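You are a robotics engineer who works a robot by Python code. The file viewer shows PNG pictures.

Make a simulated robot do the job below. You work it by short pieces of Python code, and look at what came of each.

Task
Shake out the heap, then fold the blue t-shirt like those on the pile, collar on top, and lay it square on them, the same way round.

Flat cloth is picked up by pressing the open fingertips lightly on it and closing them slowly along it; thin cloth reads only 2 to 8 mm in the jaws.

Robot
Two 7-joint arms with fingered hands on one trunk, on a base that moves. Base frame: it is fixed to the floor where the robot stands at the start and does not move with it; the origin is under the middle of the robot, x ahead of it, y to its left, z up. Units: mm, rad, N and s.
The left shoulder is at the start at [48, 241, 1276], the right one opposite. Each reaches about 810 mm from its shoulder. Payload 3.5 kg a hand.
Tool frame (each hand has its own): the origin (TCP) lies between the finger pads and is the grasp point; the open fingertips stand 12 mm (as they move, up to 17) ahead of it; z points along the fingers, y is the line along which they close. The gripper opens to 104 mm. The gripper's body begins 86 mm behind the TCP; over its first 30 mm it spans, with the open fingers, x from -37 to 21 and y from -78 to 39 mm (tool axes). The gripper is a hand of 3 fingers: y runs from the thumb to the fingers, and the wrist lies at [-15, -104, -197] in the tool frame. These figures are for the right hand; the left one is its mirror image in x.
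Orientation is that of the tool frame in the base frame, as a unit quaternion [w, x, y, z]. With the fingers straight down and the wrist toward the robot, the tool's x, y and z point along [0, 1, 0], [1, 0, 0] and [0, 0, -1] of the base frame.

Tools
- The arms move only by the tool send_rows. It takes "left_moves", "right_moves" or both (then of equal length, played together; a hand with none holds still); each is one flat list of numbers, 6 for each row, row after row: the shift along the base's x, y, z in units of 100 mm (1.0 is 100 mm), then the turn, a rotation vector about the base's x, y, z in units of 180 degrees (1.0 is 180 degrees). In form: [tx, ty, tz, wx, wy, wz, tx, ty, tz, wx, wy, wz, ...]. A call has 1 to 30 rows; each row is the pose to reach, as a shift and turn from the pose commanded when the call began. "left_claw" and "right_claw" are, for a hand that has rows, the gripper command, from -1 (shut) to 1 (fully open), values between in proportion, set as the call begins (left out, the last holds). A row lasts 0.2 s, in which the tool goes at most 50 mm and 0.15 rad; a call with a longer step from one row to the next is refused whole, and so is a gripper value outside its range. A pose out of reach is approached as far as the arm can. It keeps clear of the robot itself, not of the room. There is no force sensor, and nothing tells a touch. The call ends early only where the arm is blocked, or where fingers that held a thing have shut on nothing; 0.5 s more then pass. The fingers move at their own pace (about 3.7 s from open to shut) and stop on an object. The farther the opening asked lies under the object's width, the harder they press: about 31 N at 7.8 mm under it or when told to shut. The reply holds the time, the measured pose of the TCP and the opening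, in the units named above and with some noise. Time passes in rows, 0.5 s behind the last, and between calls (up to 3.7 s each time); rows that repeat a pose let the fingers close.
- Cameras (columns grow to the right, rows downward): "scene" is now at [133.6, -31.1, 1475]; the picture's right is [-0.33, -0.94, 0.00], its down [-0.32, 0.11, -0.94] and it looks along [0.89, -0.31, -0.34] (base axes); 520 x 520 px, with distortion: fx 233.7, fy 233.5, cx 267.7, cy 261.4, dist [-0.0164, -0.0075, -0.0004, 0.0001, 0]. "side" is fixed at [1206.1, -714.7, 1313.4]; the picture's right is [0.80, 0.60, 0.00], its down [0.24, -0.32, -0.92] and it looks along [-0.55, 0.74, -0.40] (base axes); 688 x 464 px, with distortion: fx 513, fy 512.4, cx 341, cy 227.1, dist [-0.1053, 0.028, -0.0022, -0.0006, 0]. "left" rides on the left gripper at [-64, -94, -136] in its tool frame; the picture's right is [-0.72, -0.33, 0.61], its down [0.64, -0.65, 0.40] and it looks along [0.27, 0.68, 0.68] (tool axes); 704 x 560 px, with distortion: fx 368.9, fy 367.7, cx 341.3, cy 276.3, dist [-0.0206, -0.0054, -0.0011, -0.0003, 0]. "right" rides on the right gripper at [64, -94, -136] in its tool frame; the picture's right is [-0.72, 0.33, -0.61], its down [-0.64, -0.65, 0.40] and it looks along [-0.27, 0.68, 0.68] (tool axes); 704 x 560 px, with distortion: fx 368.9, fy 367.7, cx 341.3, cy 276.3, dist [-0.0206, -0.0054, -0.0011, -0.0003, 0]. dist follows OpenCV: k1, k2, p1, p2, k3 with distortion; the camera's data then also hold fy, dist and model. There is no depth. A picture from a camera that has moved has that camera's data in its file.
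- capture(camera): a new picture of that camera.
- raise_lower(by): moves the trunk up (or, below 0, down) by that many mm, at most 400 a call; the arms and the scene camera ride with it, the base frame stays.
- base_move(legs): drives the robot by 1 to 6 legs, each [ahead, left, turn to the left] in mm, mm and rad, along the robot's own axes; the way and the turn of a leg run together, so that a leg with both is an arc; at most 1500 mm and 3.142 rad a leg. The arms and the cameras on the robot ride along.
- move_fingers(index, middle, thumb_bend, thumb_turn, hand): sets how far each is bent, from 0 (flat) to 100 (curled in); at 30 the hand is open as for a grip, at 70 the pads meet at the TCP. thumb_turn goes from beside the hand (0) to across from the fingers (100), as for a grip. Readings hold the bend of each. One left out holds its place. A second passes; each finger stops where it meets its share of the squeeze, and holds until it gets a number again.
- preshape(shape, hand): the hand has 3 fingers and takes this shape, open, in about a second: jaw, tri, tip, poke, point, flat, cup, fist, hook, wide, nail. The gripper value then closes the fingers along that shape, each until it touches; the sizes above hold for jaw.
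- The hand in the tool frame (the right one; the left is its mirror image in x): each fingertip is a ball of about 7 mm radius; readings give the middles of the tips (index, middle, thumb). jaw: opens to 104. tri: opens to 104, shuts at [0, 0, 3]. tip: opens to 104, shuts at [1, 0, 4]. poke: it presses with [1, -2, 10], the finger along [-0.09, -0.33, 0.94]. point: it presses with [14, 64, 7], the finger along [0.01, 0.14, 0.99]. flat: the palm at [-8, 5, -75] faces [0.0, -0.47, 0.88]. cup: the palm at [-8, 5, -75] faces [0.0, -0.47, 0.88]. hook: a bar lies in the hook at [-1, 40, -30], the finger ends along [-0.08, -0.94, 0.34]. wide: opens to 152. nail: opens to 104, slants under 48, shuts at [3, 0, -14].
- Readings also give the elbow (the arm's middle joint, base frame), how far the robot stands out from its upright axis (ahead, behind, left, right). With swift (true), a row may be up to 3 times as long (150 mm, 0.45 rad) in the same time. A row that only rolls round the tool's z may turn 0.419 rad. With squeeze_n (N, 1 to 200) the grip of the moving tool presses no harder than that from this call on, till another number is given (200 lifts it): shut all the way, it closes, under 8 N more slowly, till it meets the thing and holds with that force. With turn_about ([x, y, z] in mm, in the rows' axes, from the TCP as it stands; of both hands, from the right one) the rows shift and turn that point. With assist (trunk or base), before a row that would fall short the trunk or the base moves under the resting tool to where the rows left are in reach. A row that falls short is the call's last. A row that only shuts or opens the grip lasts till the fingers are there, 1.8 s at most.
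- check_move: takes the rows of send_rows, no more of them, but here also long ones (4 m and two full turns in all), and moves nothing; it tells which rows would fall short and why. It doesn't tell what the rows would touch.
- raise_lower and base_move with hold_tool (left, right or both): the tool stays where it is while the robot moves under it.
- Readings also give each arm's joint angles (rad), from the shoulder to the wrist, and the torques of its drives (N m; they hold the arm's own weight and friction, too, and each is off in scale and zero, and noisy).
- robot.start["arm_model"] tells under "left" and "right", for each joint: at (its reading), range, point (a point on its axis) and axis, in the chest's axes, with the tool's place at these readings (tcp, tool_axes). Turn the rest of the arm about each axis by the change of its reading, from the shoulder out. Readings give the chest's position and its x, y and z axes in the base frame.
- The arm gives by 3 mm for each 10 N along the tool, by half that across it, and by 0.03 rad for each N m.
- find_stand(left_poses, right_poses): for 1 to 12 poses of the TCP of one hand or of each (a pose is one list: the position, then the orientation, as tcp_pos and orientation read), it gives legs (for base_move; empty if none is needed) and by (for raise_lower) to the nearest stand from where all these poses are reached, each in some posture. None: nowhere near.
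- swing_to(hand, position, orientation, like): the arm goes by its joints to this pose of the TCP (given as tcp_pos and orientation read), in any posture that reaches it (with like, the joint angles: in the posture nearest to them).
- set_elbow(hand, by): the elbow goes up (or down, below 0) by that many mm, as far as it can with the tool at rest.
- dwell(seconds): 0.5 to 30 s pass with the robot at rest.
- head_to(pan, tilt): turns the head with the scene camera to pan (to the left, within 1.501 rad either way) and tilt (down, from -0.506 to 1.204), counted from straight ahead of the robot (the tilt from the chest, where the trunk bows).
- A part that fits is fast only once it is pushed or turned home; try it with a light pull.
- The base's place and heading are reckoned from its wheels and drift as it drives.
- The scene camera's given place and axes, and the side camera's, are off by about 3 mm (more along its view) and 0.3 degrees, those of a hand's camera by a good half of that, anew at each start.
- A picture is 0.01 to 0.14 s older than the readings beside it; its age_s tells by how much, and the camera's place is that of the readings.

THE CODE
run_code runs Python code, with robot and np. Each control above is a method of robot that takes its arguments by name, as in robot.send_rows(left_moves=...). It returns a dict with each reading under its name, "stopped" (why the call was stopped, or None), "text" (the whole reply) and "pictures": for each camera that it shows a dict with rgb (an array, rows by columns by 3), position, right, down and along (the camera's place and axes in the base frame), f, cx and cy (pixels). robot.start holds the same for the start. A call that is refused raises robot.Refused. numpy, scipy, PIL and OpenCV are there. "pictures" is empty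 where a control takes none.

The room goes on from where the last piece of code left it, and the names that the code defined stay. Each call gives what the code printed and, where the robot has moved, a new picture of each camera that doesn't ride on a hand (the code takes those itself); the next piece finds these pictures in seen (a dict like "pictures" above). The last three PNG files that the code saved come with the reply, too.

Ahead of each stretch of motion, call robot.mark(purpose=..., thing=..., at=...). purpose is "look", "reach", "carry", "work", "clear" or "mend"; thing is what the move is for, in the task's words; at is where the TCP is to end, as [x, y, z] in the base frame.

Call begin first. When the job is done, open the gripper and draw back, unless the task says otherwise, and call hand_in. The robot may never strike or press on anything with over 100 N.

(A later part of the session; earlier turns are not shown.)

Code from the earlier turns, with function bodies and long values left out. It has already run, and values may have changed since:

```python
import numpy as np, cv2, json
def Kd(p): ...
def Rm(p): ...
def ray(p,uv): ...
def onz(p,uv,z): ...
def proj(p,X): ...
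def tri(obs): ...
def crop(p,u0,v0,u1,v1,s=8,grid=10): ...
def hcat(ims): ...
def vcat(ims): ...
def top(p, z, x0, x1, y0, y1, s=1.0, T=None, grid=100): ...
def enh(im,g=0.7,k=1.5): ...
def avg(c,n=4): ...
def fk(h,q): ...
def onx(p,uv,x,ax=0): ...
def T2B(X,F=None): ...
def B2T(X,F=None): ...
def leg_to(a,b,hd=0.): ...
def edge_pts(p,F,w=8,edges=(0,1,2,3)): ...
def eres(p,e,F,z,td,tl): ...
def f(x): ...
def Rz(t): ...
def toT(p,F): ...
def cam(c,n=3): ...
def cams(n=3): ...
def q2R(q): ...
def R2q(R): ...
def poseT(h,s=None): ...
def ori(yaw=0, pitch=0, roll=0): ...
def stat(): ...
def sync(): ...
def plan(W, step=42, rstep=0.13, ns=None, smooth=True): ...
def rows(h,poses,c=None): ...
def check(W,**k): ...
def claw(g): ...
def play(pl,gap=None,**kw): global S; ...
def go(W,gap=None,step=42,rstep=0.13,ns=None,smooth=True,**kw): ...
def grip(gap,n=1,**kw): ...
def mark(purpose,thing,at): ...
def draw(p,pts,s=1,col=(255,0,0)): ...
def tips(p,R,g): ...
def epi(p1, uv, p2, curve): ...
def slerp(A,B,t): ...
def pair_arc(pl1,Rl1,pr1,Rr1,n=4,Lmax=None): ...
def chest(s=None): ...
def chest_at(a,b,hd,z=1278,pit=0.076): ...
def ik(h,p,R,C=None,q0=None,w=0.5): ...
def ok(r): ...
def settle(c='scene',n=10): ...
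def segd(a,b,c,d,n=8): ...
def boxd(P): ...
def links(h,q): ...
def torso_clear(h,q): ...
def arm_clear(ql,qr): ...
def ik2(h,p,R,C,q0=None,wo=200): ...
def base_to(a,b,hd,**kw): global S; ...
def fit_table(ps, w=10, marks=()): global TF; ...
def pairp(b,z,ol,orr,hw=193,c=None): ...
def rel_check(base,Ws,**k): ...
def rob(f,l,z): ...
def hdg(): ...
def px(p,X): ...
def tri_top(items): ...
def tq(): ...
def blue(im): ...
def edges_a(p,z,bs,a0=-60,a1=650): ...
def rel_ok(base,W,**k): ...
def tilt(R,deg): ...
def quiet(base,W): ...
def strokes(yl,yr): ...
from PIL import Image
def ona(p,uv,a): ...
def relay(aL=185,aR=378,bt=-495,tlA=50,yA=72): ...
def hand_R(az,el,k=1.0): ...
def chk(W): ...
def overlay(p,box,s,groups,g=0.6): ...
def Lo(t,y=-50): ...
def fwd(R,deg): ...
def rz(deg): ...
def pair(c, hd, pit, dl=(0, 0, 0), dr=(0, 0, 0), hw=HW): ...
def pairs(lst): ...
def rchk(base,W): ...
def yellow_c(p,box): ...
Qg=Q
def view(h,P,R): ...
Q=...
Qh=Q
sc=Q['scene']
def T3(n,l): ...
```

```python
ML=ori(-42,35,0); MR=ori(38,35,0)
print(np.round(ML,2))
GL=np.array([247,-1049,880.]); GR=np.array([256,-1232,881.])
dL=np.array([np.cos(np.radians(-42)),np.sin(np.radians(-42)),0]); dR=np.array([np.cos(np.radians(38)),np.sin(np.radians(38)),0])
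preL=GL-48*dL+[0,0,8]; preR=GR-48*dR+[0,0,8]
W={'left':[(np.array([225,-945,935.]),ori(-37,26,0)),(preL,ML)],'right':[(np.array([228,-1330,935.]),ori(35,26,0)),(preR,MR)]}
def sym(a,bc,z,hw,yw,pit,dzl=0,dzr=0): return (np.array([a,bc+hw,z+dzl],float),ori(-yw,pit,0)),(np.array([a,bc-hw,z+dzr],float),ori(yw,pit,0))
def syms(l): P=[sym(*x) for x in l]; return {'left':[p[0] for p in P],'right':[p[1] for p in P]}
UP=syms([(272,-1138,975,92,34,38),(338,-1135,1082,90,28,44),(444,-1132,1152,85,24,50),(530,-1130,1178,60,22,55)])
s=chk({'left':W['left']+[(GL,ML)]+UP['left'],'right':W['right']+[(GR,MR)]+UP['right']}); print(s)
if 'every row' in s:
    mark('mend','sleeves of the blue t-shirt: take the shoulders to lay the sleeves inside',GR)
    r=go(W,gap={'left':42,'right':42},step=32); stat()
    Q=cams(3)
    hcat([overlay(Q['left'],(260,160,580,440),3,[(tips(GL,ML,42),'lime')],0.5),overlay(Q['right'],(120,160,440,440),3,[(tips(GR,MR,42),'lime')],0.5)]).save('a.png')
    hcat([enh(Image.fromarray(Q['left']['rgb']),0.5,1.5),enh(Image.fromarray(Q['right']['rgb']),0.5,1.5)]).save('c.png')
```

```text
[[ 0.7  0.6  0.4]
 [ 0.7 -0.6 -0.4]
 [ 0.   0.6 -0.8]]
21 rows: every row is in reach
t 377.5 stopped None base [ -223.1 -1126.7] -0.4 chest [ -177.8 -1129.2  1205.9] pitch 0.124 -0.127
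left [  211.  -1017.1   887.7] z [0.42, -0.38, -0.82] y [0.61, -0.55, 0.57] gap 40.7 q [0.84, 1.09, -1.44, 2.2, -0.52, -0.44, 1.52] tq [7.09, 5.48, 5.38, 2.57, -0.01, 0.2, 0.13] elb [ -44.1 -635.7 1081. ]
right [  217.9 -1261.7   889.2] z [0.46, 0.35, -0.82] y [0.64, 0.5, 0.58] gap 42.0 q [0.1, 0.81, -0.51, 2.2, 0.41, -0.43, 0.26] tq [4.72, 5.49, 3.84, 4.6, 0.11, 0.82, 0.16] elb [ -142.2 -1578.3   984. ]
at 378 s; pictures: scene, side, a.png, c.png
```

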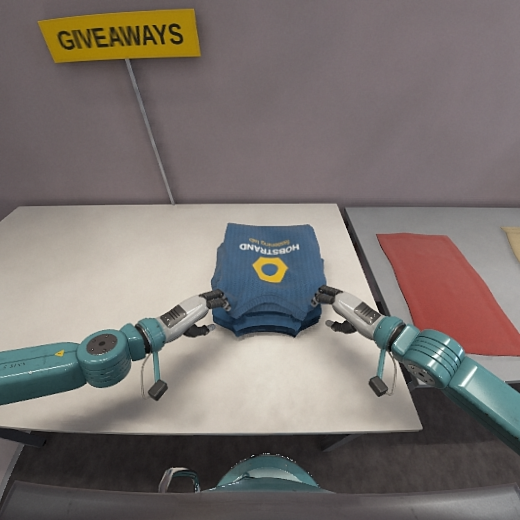

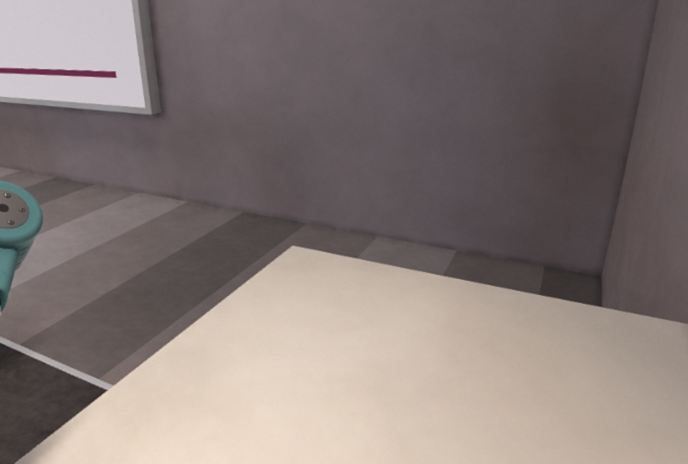

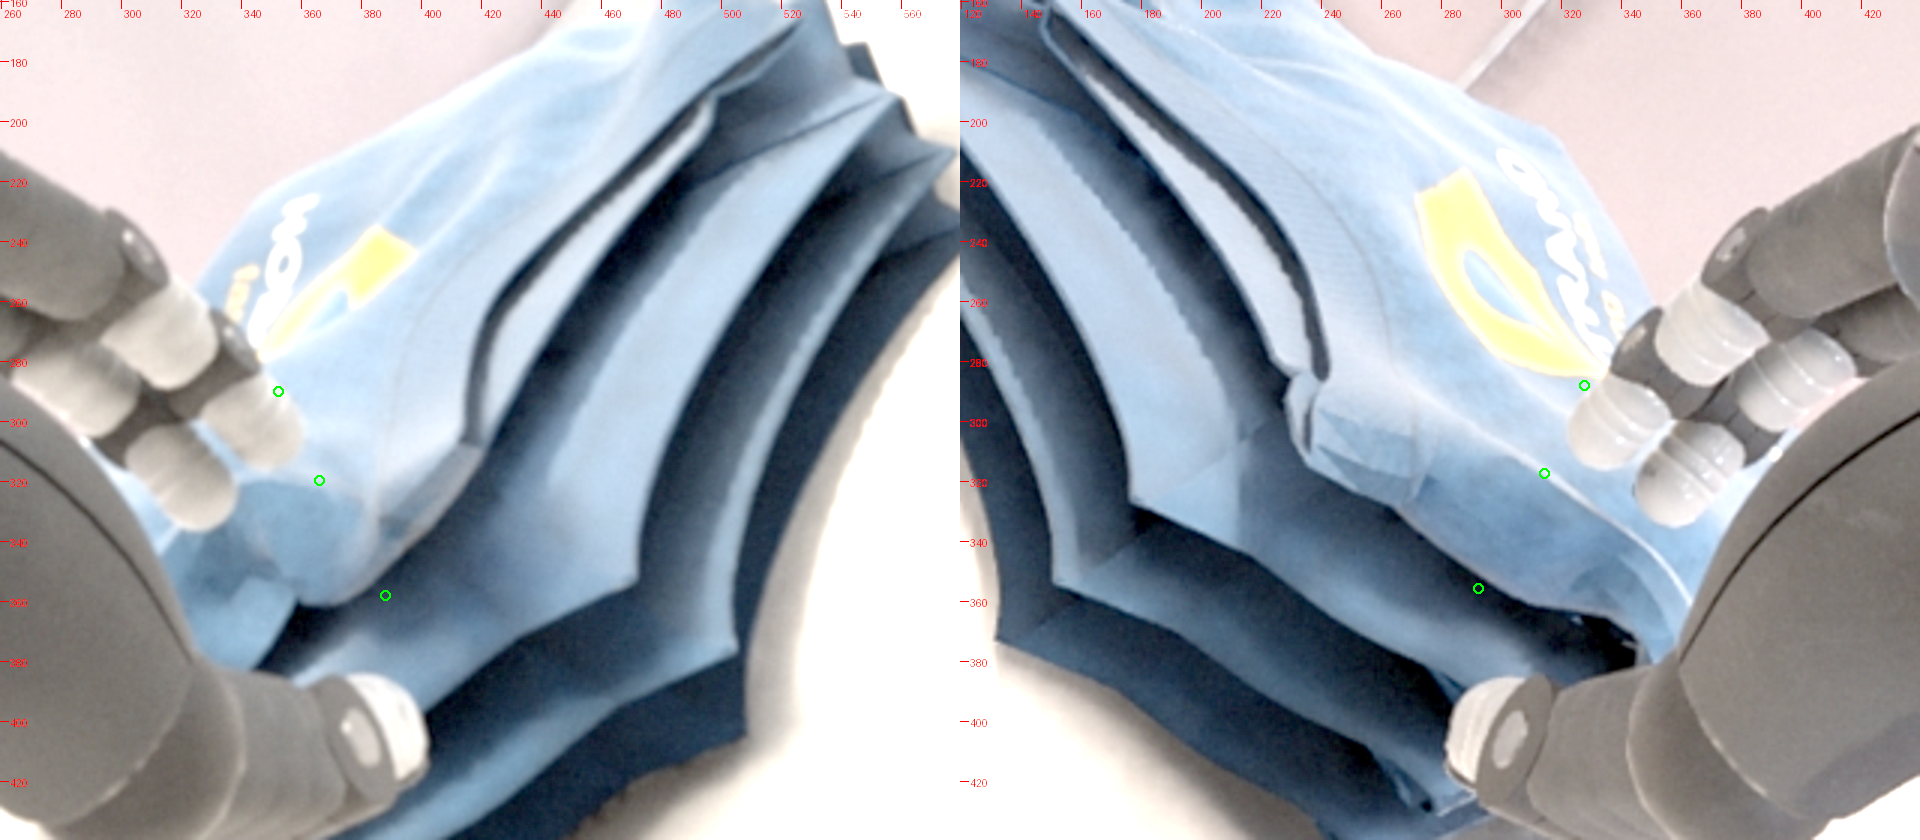

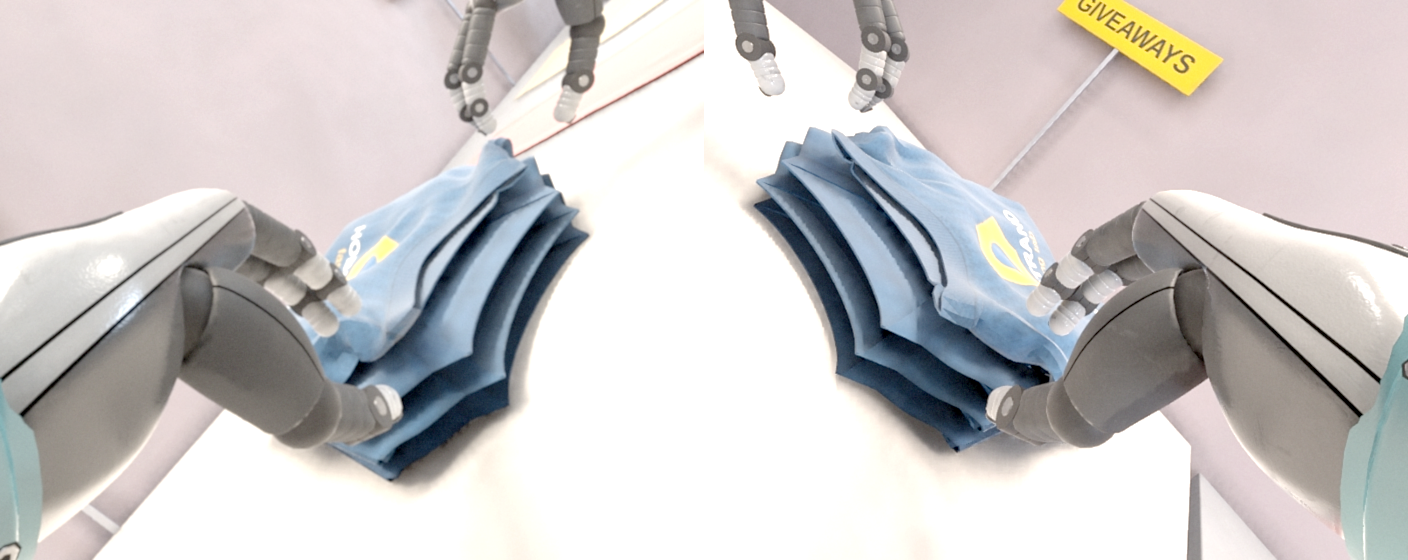

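```python
GL=np.array([248,-1050,882.]); GR=np.array([257,-1231,882.])
r=go({'left':[(GL-22*dL+[0,0,0],ML),(GL,ML)],'right':[(GR-22*dR,MR),(GR,MR)]},step=12); stat()
Qe=cams(1)
hcat([enh(crop(Qe['left'],240,200,540,460,3,0),0.5,1.5),enh(crop(Qe['right'],160,200,460,460,3,0),0.5,1.5)]).save('a.png')
```

```text
t 379.1 stopped None base [ -223.  -1126.8] -0.4 chest [ -178.  -1129.1  1205.9] pitch 0.124 -0.127
left [  247.7 -1049.1   883.2] z [0.42, -0.38, -0.82] y [0.61, -0.55, 0.57] gap 40.9 q [0.94, 0.94, -1.48, 2.07, -0.4, -0.46, 1.44] tq [8.04, 3.55, 5.55, 2.17, -0.06, 0.35, 0.18] elb [  -5.8 -664.6 1066. ]
right [  255.9 -1231.3   882.7] z [0.45, 0.35, -0.82] y [0.64, 0.51, 0.57] gap 42.5 q [0.26, 0.68, -0.61, 2.07, 0.42, -0.48, 0.22] tq [5.41, 3.2, 3.66, 3.92, 0.03, 0.73, 0.11] elb [ -103.6 -1546.5   964. ]
at 379 s; pictures: scene, side, a.png
```

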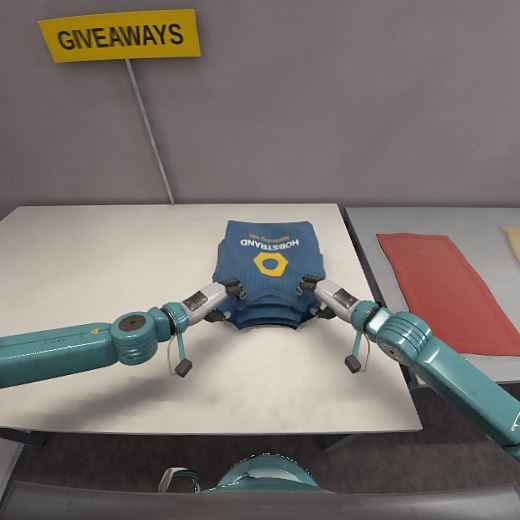

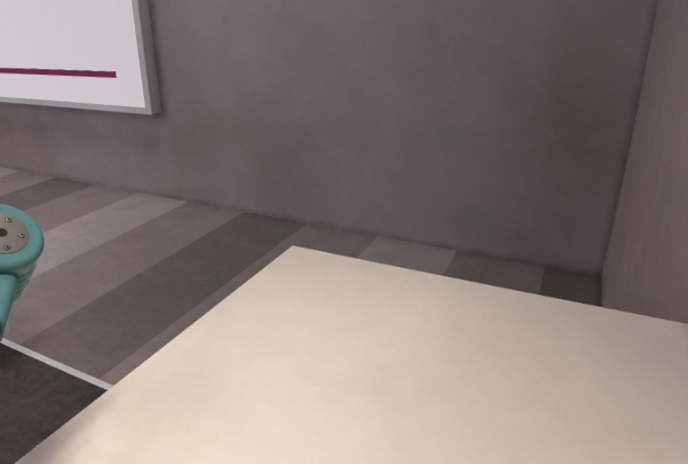

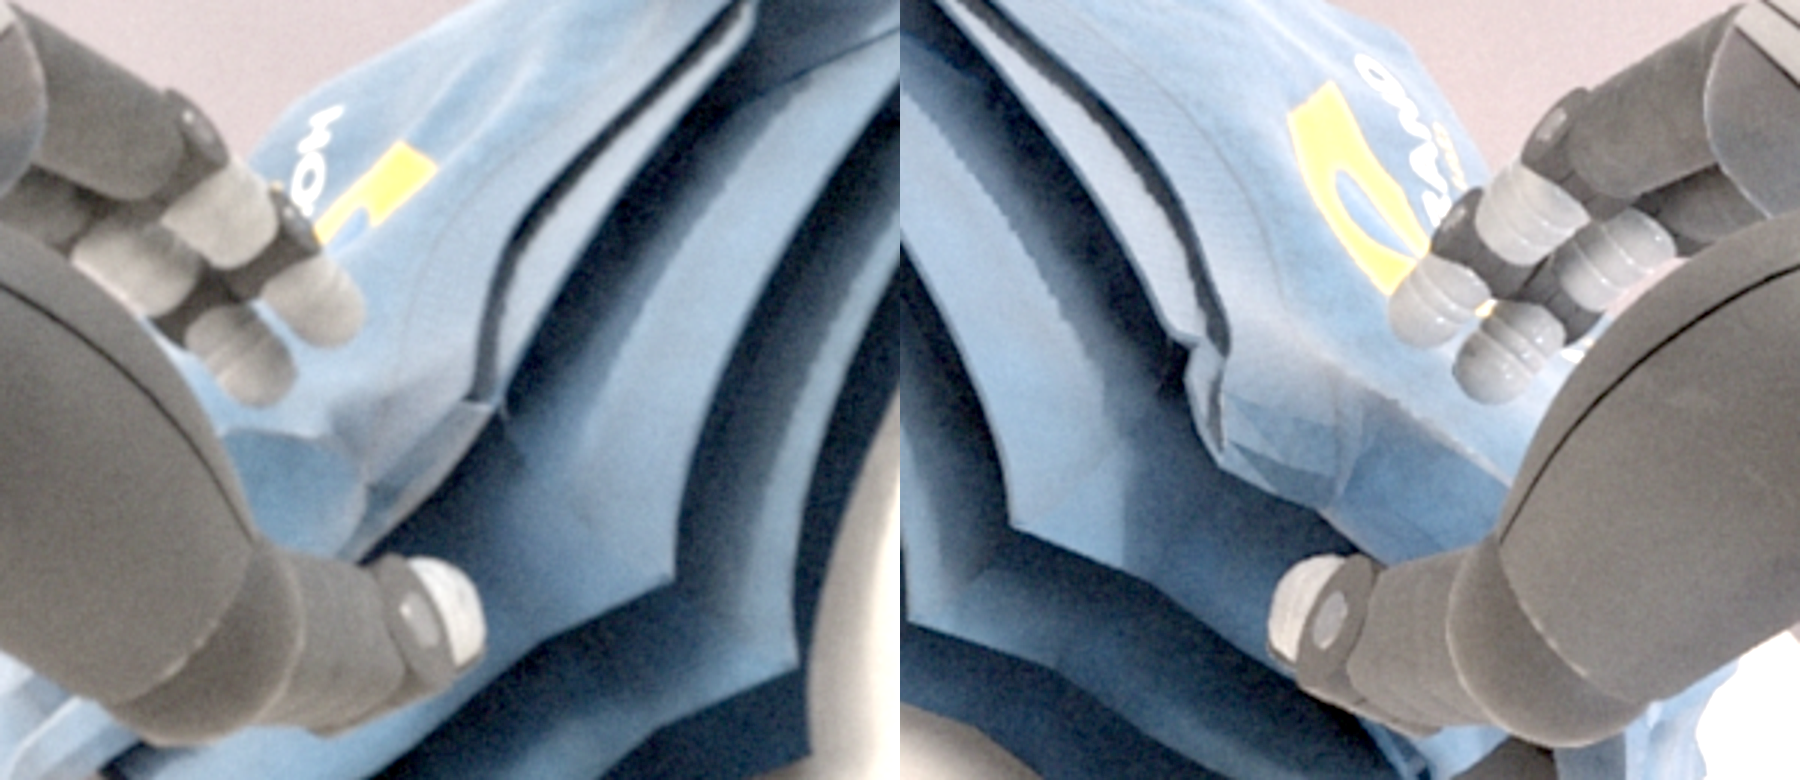

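```python
Qi=cams(4)
hcat([enh(top(Qh['scene'],810,120,420,-1300,-960,2.5,grid=20)),enh(top(Qi['scene'],810,120,420,-1300,-960,2.5,grid=20))]).save('a.png')
hcat([enh(top(Qh['scene'],893,300,620,-1320,-950,2.2,grid=20)),enh(top(Qi['scene'],893,300,620,-1320,-950,2.2,grid=20))]).save('b.png')
stat()
```

```text
t 379.1 stopped None base [ -223.  -1126.8] -0.4 chest [ -178.  -1129.1  1205.9] pitch 0.124 -0.127
left [  247.7 -1049.1   883.2] z [0.42, -0.38, -0.82] y [0.61, -0.55, 0.57] gap 40.9 q [0.94, 0.94, -1.48, 2.07, -0.4, -0.46, 1.44] tq [8.04, 3.55, 5.55, 2.17, -0.06, 0.35, 0.18] elb [  -5.8 -664.6 1066. ]
right [  255.9 -1231.3   882.7] z [0.45, 0.35, -0.82] y [0.64, 0.51, 0.57] gap 42.5 q [0.26, 0.68, -0.61, 2.07, 0.42, -0.48, 0.22] tq [5.41, 3.2, 3.66, 3.92, 0.03, 0.73, 0.11] elb [ -103.6 -1546.5   964. ]
at 379 s; pictures: a.png, b.png
```

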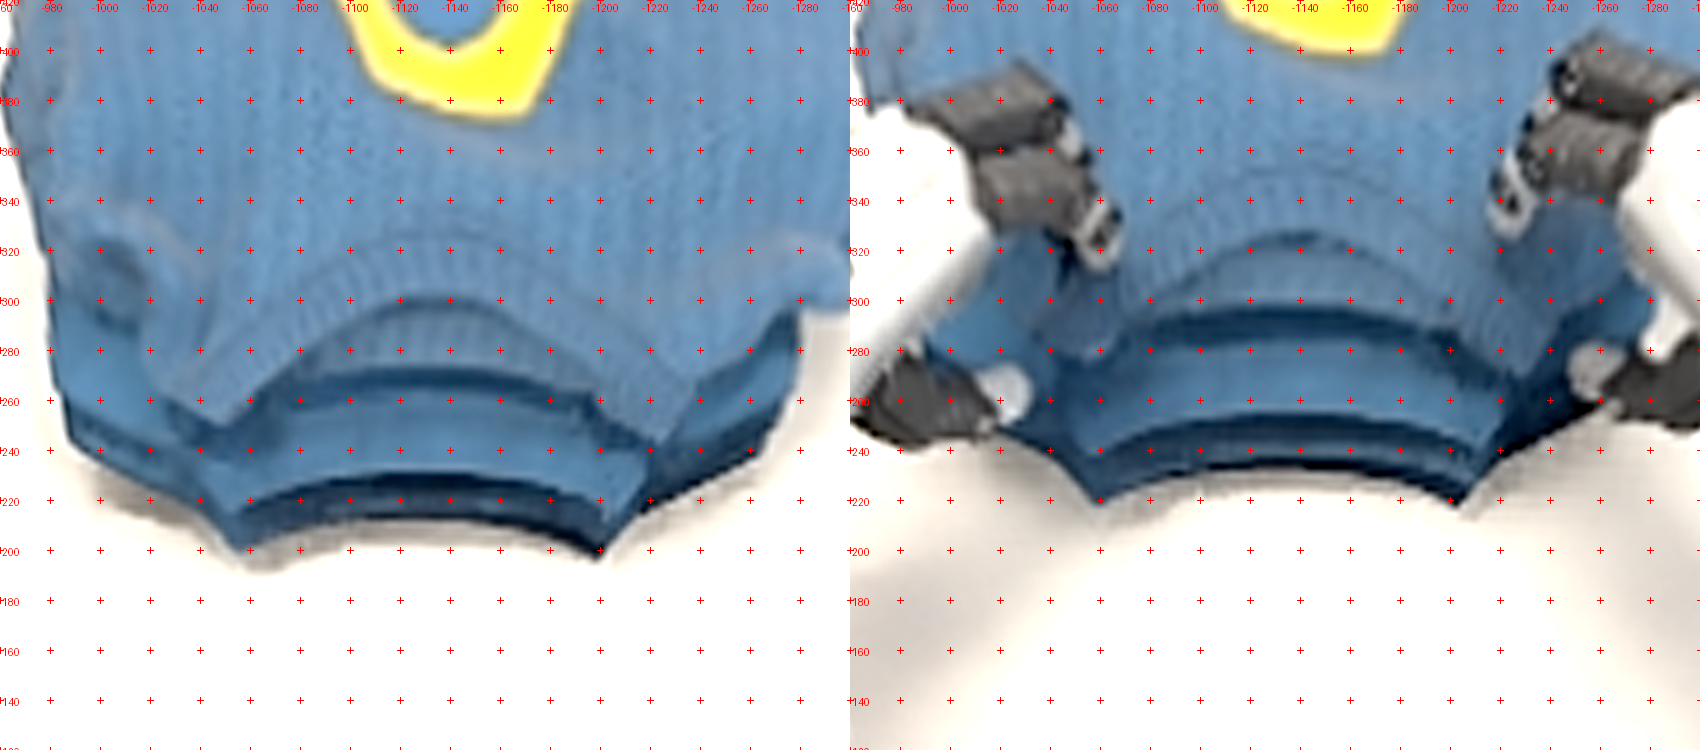

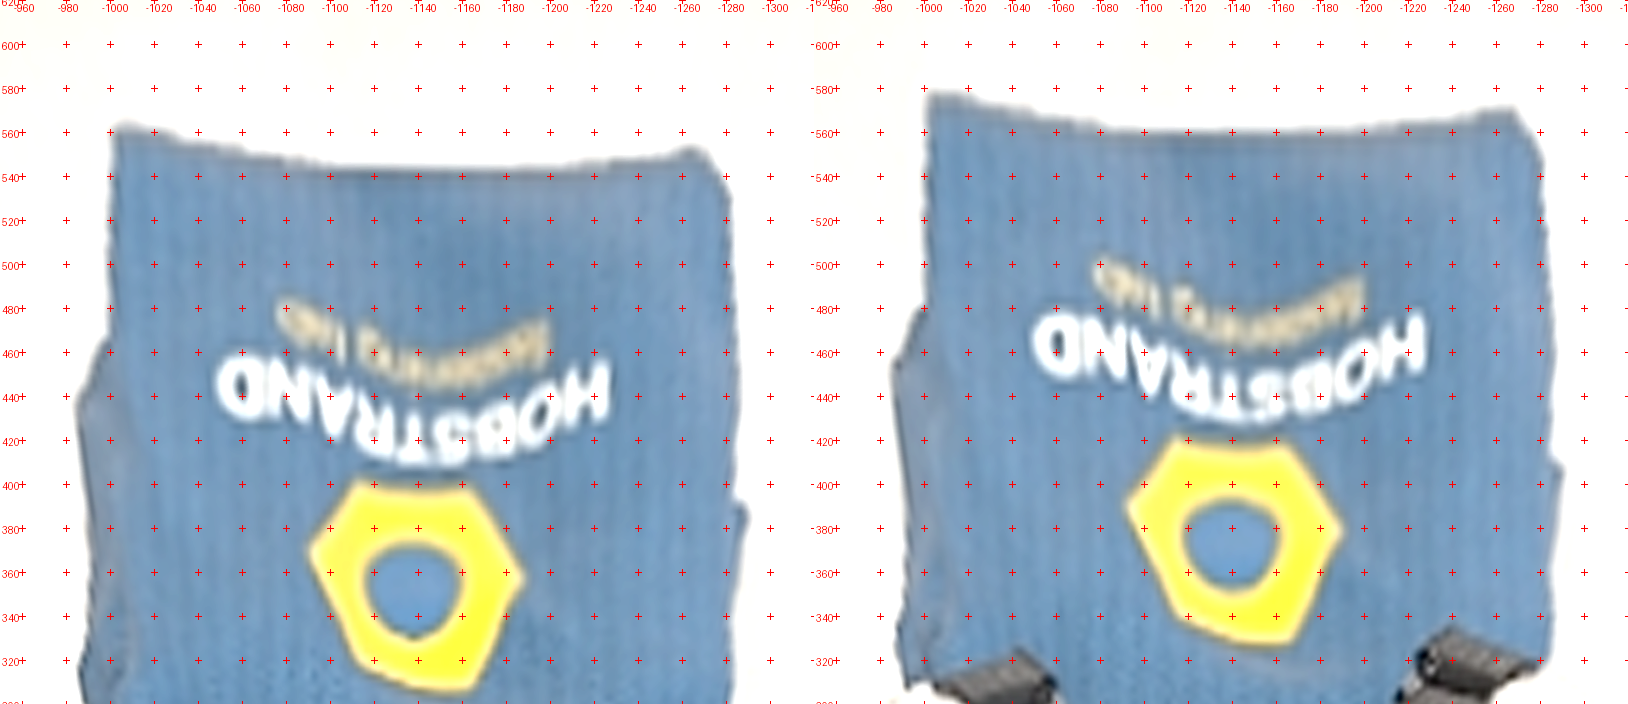

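```python
ML=ori(-42,20,0); MR=ori(38,20,0)
GL2=np.array([267,-1052,891.]); GR2=np.array([276,-1233,891.])
r=go({'left':[(GL+[-1,0,10],ori(-42,27,0)),(np.array([252,-1046,892.]),ML),(GL2,ML)],'right':[(GR+[-1,0,10],ori(38,27,0)),(np.array([261,-1238,892.]),MR),(GR2,MR)]},step=10,rstep=0.13); stat()
Qe=cams(2)
hcat([enh(crop(Qe['left'],240,200,540,460,3,0),0.5,1.5),enh(crop(Qe['right'],160,200,460,460,3,0),0.5,1.5)]).save('a.png')
hcat([enh(top(Qi['scene'],810,120,420,-1300,-960,2.5,grid=20)),enh(top(Qe['scene'],810,120,420,-1300,-960,2.5,grid=20))]).save('b.png')
```

```text
t 380.7 stopped None base [ -223.1 -1126.7] -0.4 chest [ -177.9 -1129.1  1205.9] pitch 0.124 -0.127
left [  267.7 -1051.    891.9] z [0.25, -0.23, -0.94] y [0.7, -0.63, 0.34] gap 39.4 q [1.38, 0.84, -1.76, 2.04, 0.25, -0.58, 1.16] tq [10.5, 2.81, 6.71, 1.58, -0.14, 0.35, 0.17] elb [  53.5 -683.2 1129. ]
right [  275.2 -1232.7   891.4] z [0.27, 0.21, -0.94] y [0.74, 0.58, 0.35] gap 42.0 q [0.53, 0.65, -0.69, 2.04, 0.59, -0.88, 0.23] tq [7.91, 3.45, 4.96, 4.09, -0.12, 0.8, 0.1] elb [  -41.8 -1537.9   980. ]
at 381 s; pictures: scene, side, a.png, b.png
```

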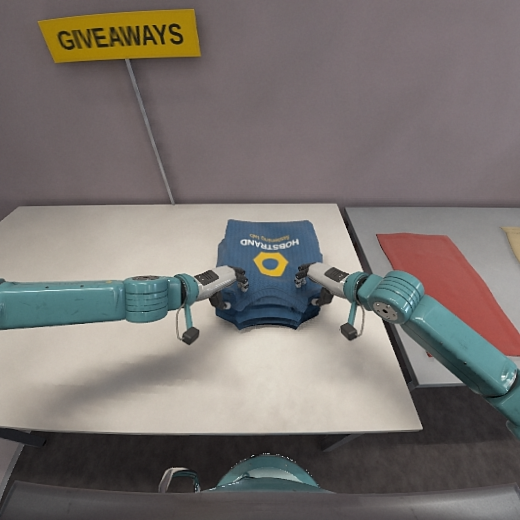

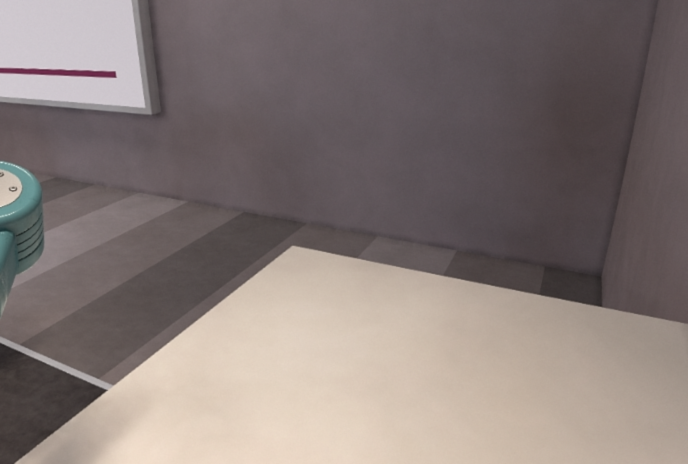

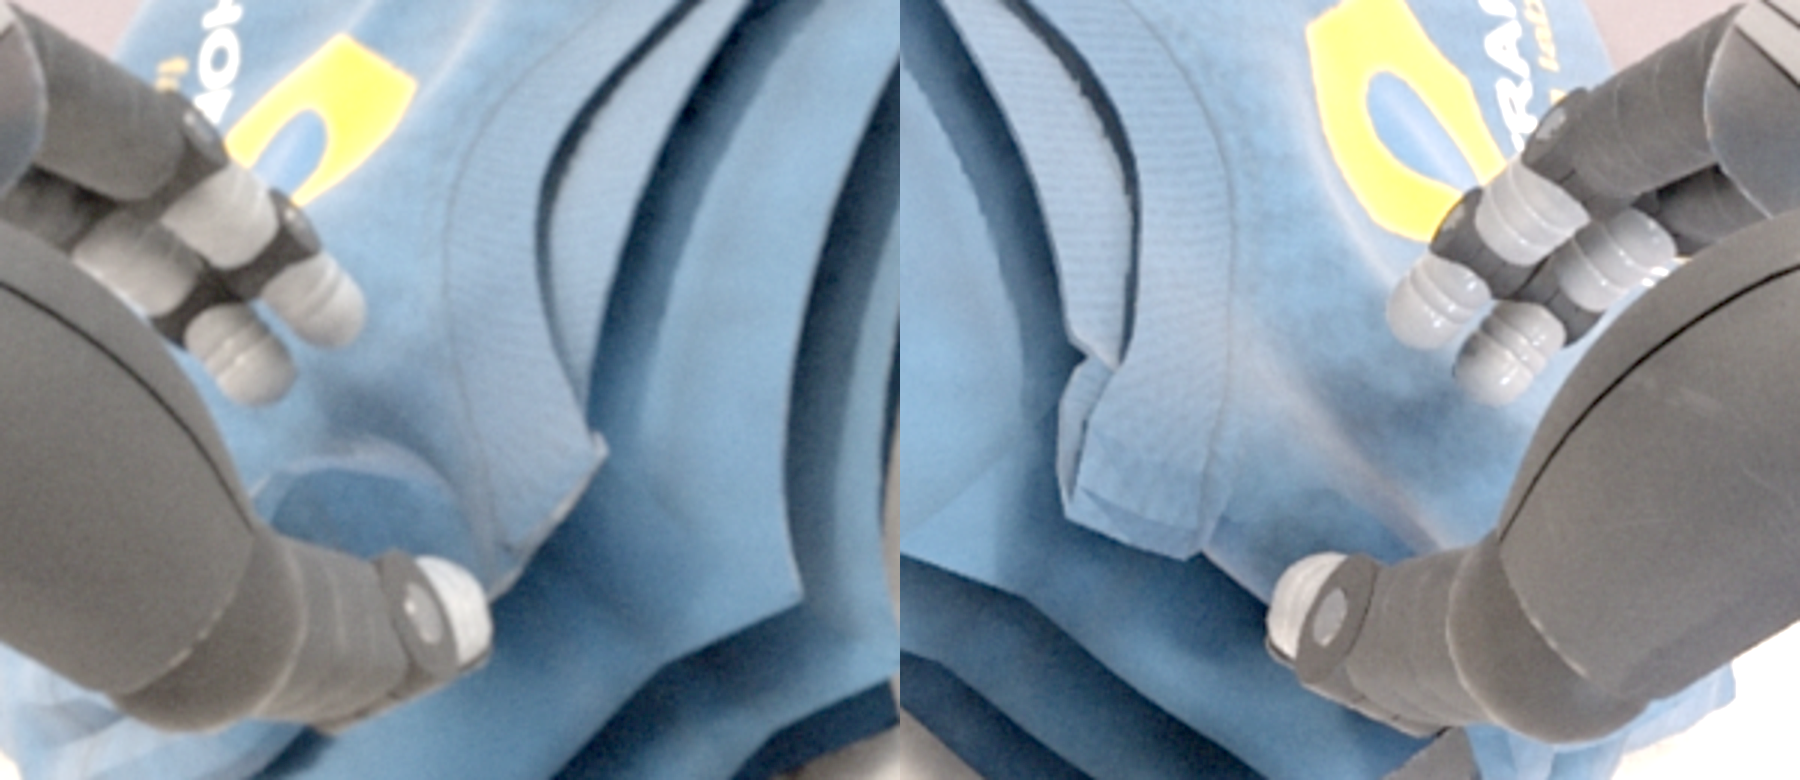

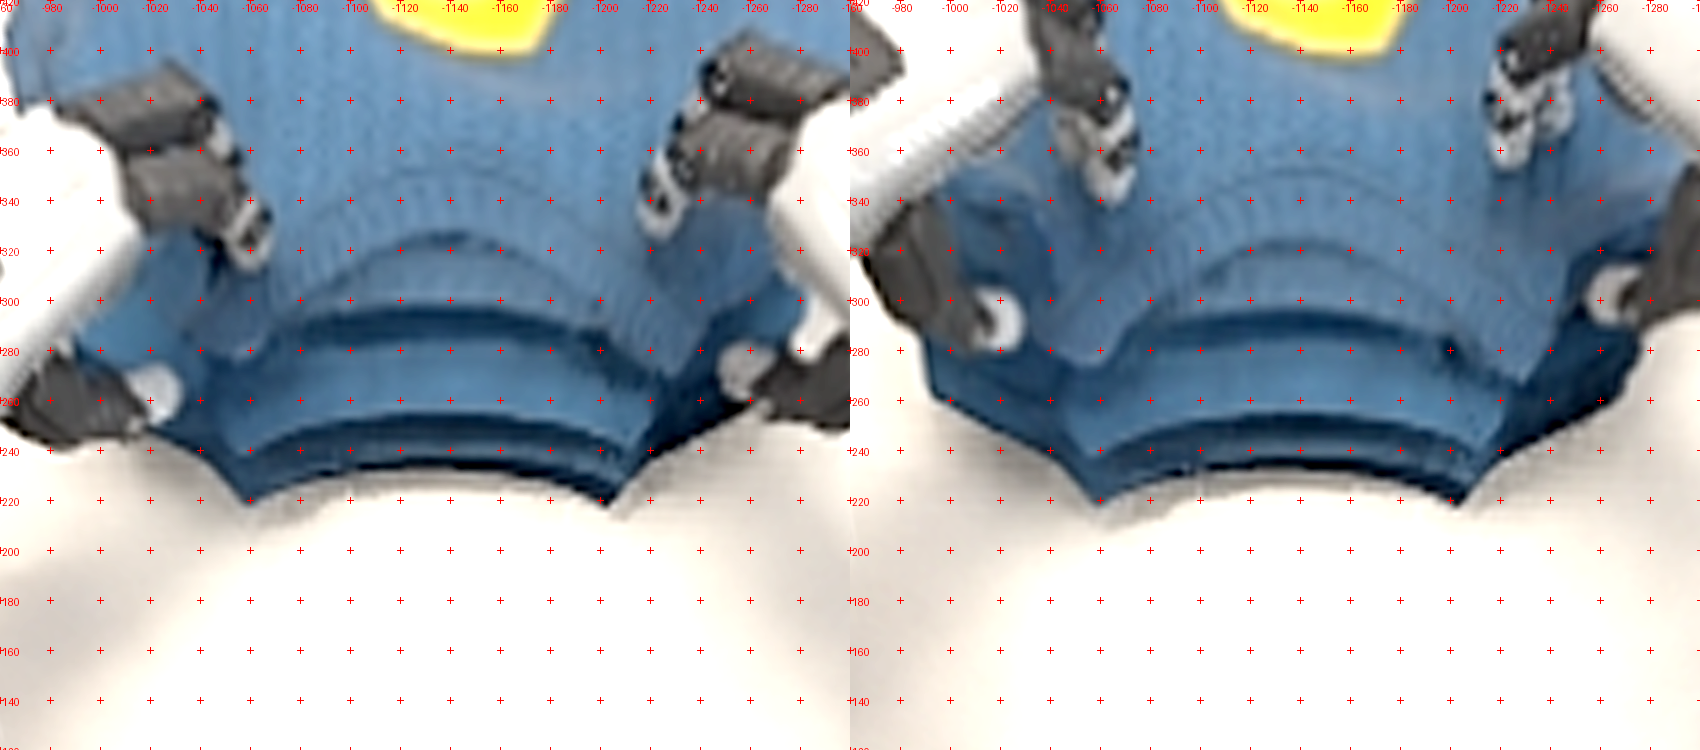

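```python
r=play({'left':[(GL2+[0,0,-3.5],ML)],'right':[(GR2+[0,0,-3.5],MR)]})
N=8
PL=[(GL2+[0,0,-3.5-5.5*(i+1)/N]+dL*3*(i+1)/N,ML) for i in range(N)]; PR=[(GR2+[0,0,-3.5-5.5*(i+1)/N]+dR*3*(i+1)/N,MR) for i in range(N)]
r=play({'left':PL+[PL[-1]]*2,'right':PR+[PR[-1]]*2},gap={'left':0,'right':0}); stat()
mark('mend','sleeves of the blue t-shirt: lift the top half to lay them inside',[550,-1190,1180])
r=go({'left':[(np.array([283,-1050,955.]),ori(-38,26,0))],'right':[(np.array([288,-1231,955.]),ori(35,26,0))]},step=18); stat()
Q=cams(2)
hcat([enh(Image.fromarray(Q['left']['rgb']),0.55,1.5),enh(Image.fromarray(Q['right']['rgb']),0.55,1.5)]).save('c.png')
enh(crop(Q['scene'],170,190,370,360,6,10),0.6,1.6).save('b.png')
```

```text
t 385.7 stopped None base [ -223.1 -1126.7] -0.4 chest [ -177.8 -1129.2  1206.5] pitch 0.123 -0.127
left [  269.4 -1053.    882.2] z [0.25, -0.23, -0.94] y [0.7, -0.63, 0.34] gap 0.0 q [1.36, 0.83, -1.78, 2.01, 0.21, -0.56, 1.19] tq [10.38, 2.27, 6.12, 1.28, -0.03, 0.45, 0.11] elb [  55.7 -686.8 1125. ]
right [  277.7 -1231.1   882. ] z [0.27, 0.21, -0.94] y [0.74, 0.58, 0.35] gap 0.0 q [0.52, 0.64, -0.7, 2.01, 0.57, -0.85, 0.22] tq [8.33, 3.45, 4.39, 3.84, 0.0, 0.58, 0.08] elb [  -43.1 -1534.5   978. ]
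t 387.4 stopped None base [ -223.1 -1126.7] -0.4 chest [ -177.9 -1129.2  1206.8] pitch 0.123 -0.127
left [  283.5 -1049.3   955.4] z [0.34, -0.27, -0.9] y [0.71, -0.55, 0.44] gap 0.0 q [1.44, 0.89, -1.7, 2.13, 0.23, -0.65, 1.24] tq [10.54, 2.79, 6.62, 1.42, -0.25, 0.43, 0.12] elb [  47.8 -672.5 1147. ]
right [  287.6 -1230.7   955.3] z [0.36, 0.25, -0.9] y [0.74, 0.52, 0.44] gap 0.0 q [0.57, 0.63, -0.61, 2.14, 0.54, -0.95, 0.31] tq [8.13, 2.96, 4.57, 3.69, -0.12, 0.77, 0.08] elb [  -31.9 -1535.2   985. ]
at 388 s; pictures: scene, side, c.png, b.png
```

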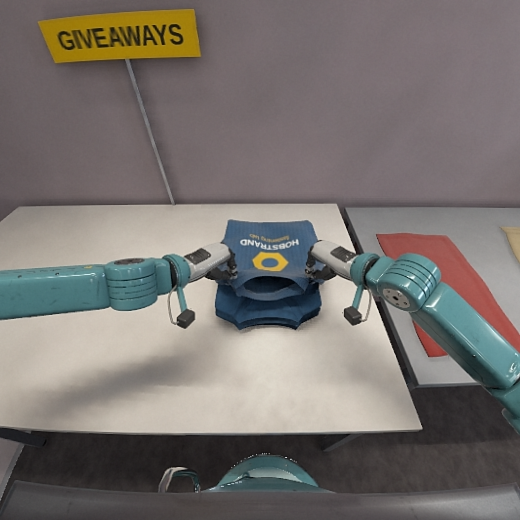

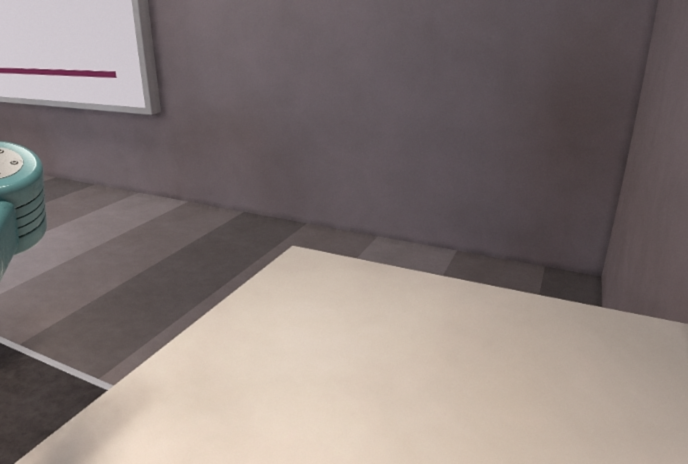

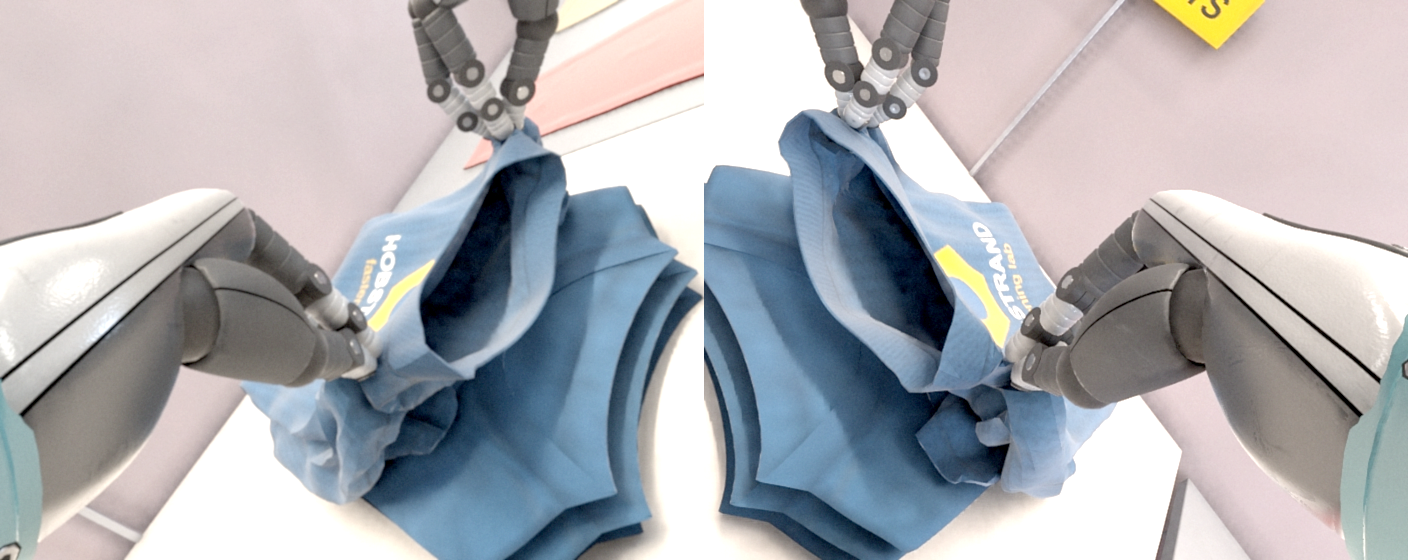

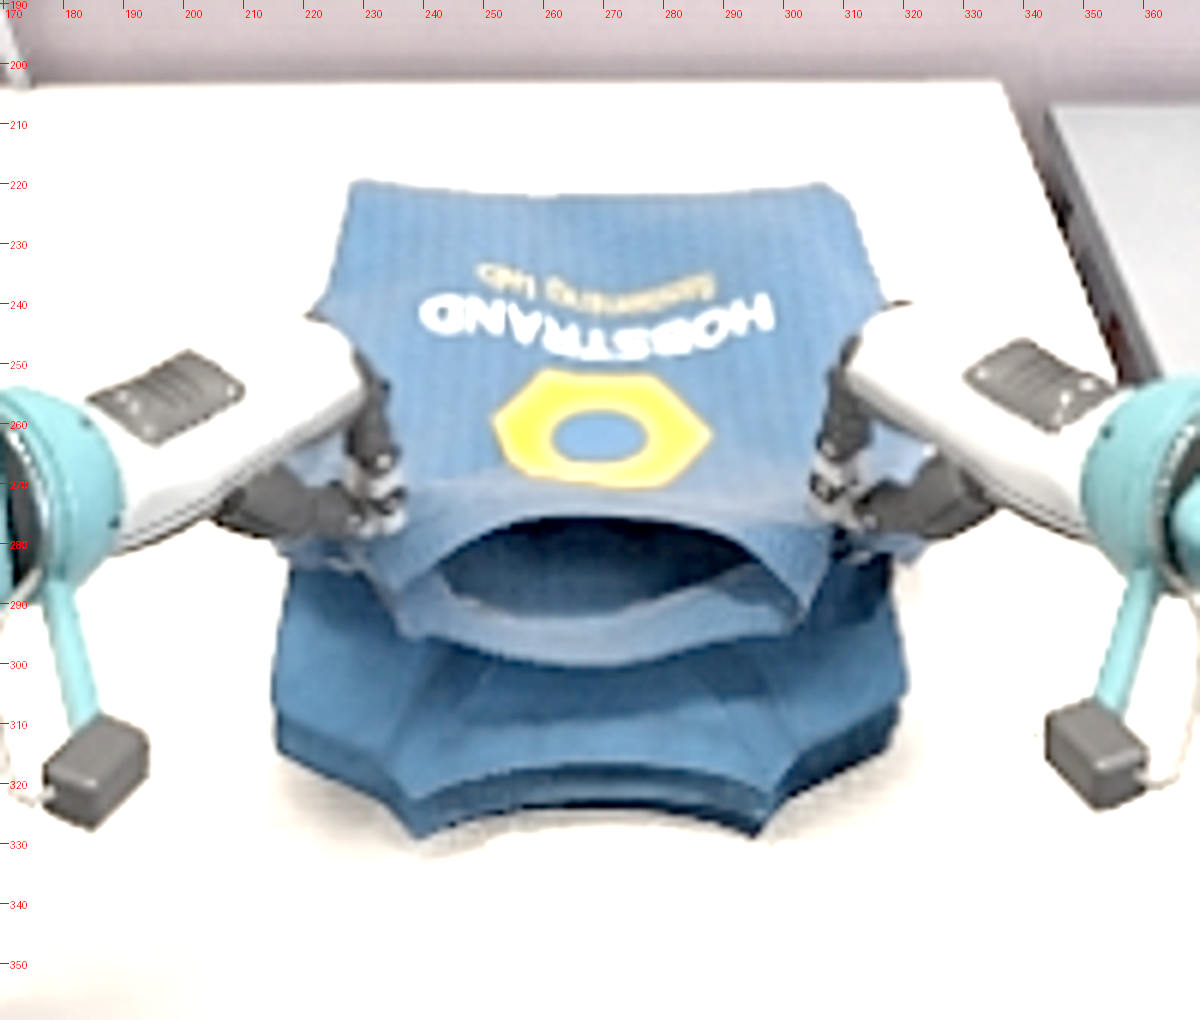

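```python
UP=syms([(318,-1138,1030,88,31,34),(370,-1135,1098,80,27,42),(450,-1133,1152,70,24,50)])
UP2=syms([(510,-1132,1172,62,22,55),(552,-1132,1180,58,22,60)])
s=chk({h:UP[h]+UP2[h] for h in UP}); print(s)
if 'every row' in s:
    r=go(UP,step=28); stat()
    Q=cams(2)
    hcat([enh(Image.fromarray(Q['left']['rgb']),0.55,1.5),enh(Image.fromarray(Q['right']['rgb']),0.55,1.5)]).save('c.png')
    enh(crop(Q['scene'],180,140,360,340,6,10),0.55,1.7).save('b.png')
    enh(top(Q['scene'],872,150,650,-1360,-900,2.0,grid=50),0.55,1.7).save('a.png')
```

```text
12 rows: every row is in reach
t 391.0 stopped None base [ -223.1 -1126.7] -0.4 chest [ -178.2 -1129.2  1207.3] pitch 0.123 -0.126
left [  450.2 -1062.   1152.6] z [0.7, -0.31, -0.65] y [0.59, -0.27, 0.76] gap 0.0 q [1.58, 0.65, -1.42, 1.73, 0.12, -0.67, 1.36] tq [14.09, 1.92, 7.65, 0.32, -0.26, 0.33, 0.15] elb [  99.8 -729.5 1178. ]
right [  449.5 -1202.6  1152.2] z [0.7, 0.31, -0.64] y [0.58, 0.26, 0.77] gap 0.0 q [0.99, 0.29, -0.53, 1.73, 0.33, -0.81, 0.35] tq [12.99, -0.32, 4.26, 3.25, -0.2, 0.93, 0.13] elb [   77.7 -1444.6  1033. ]
at 392 s; pictures: scene, side, c.png, b.png, a.png
```

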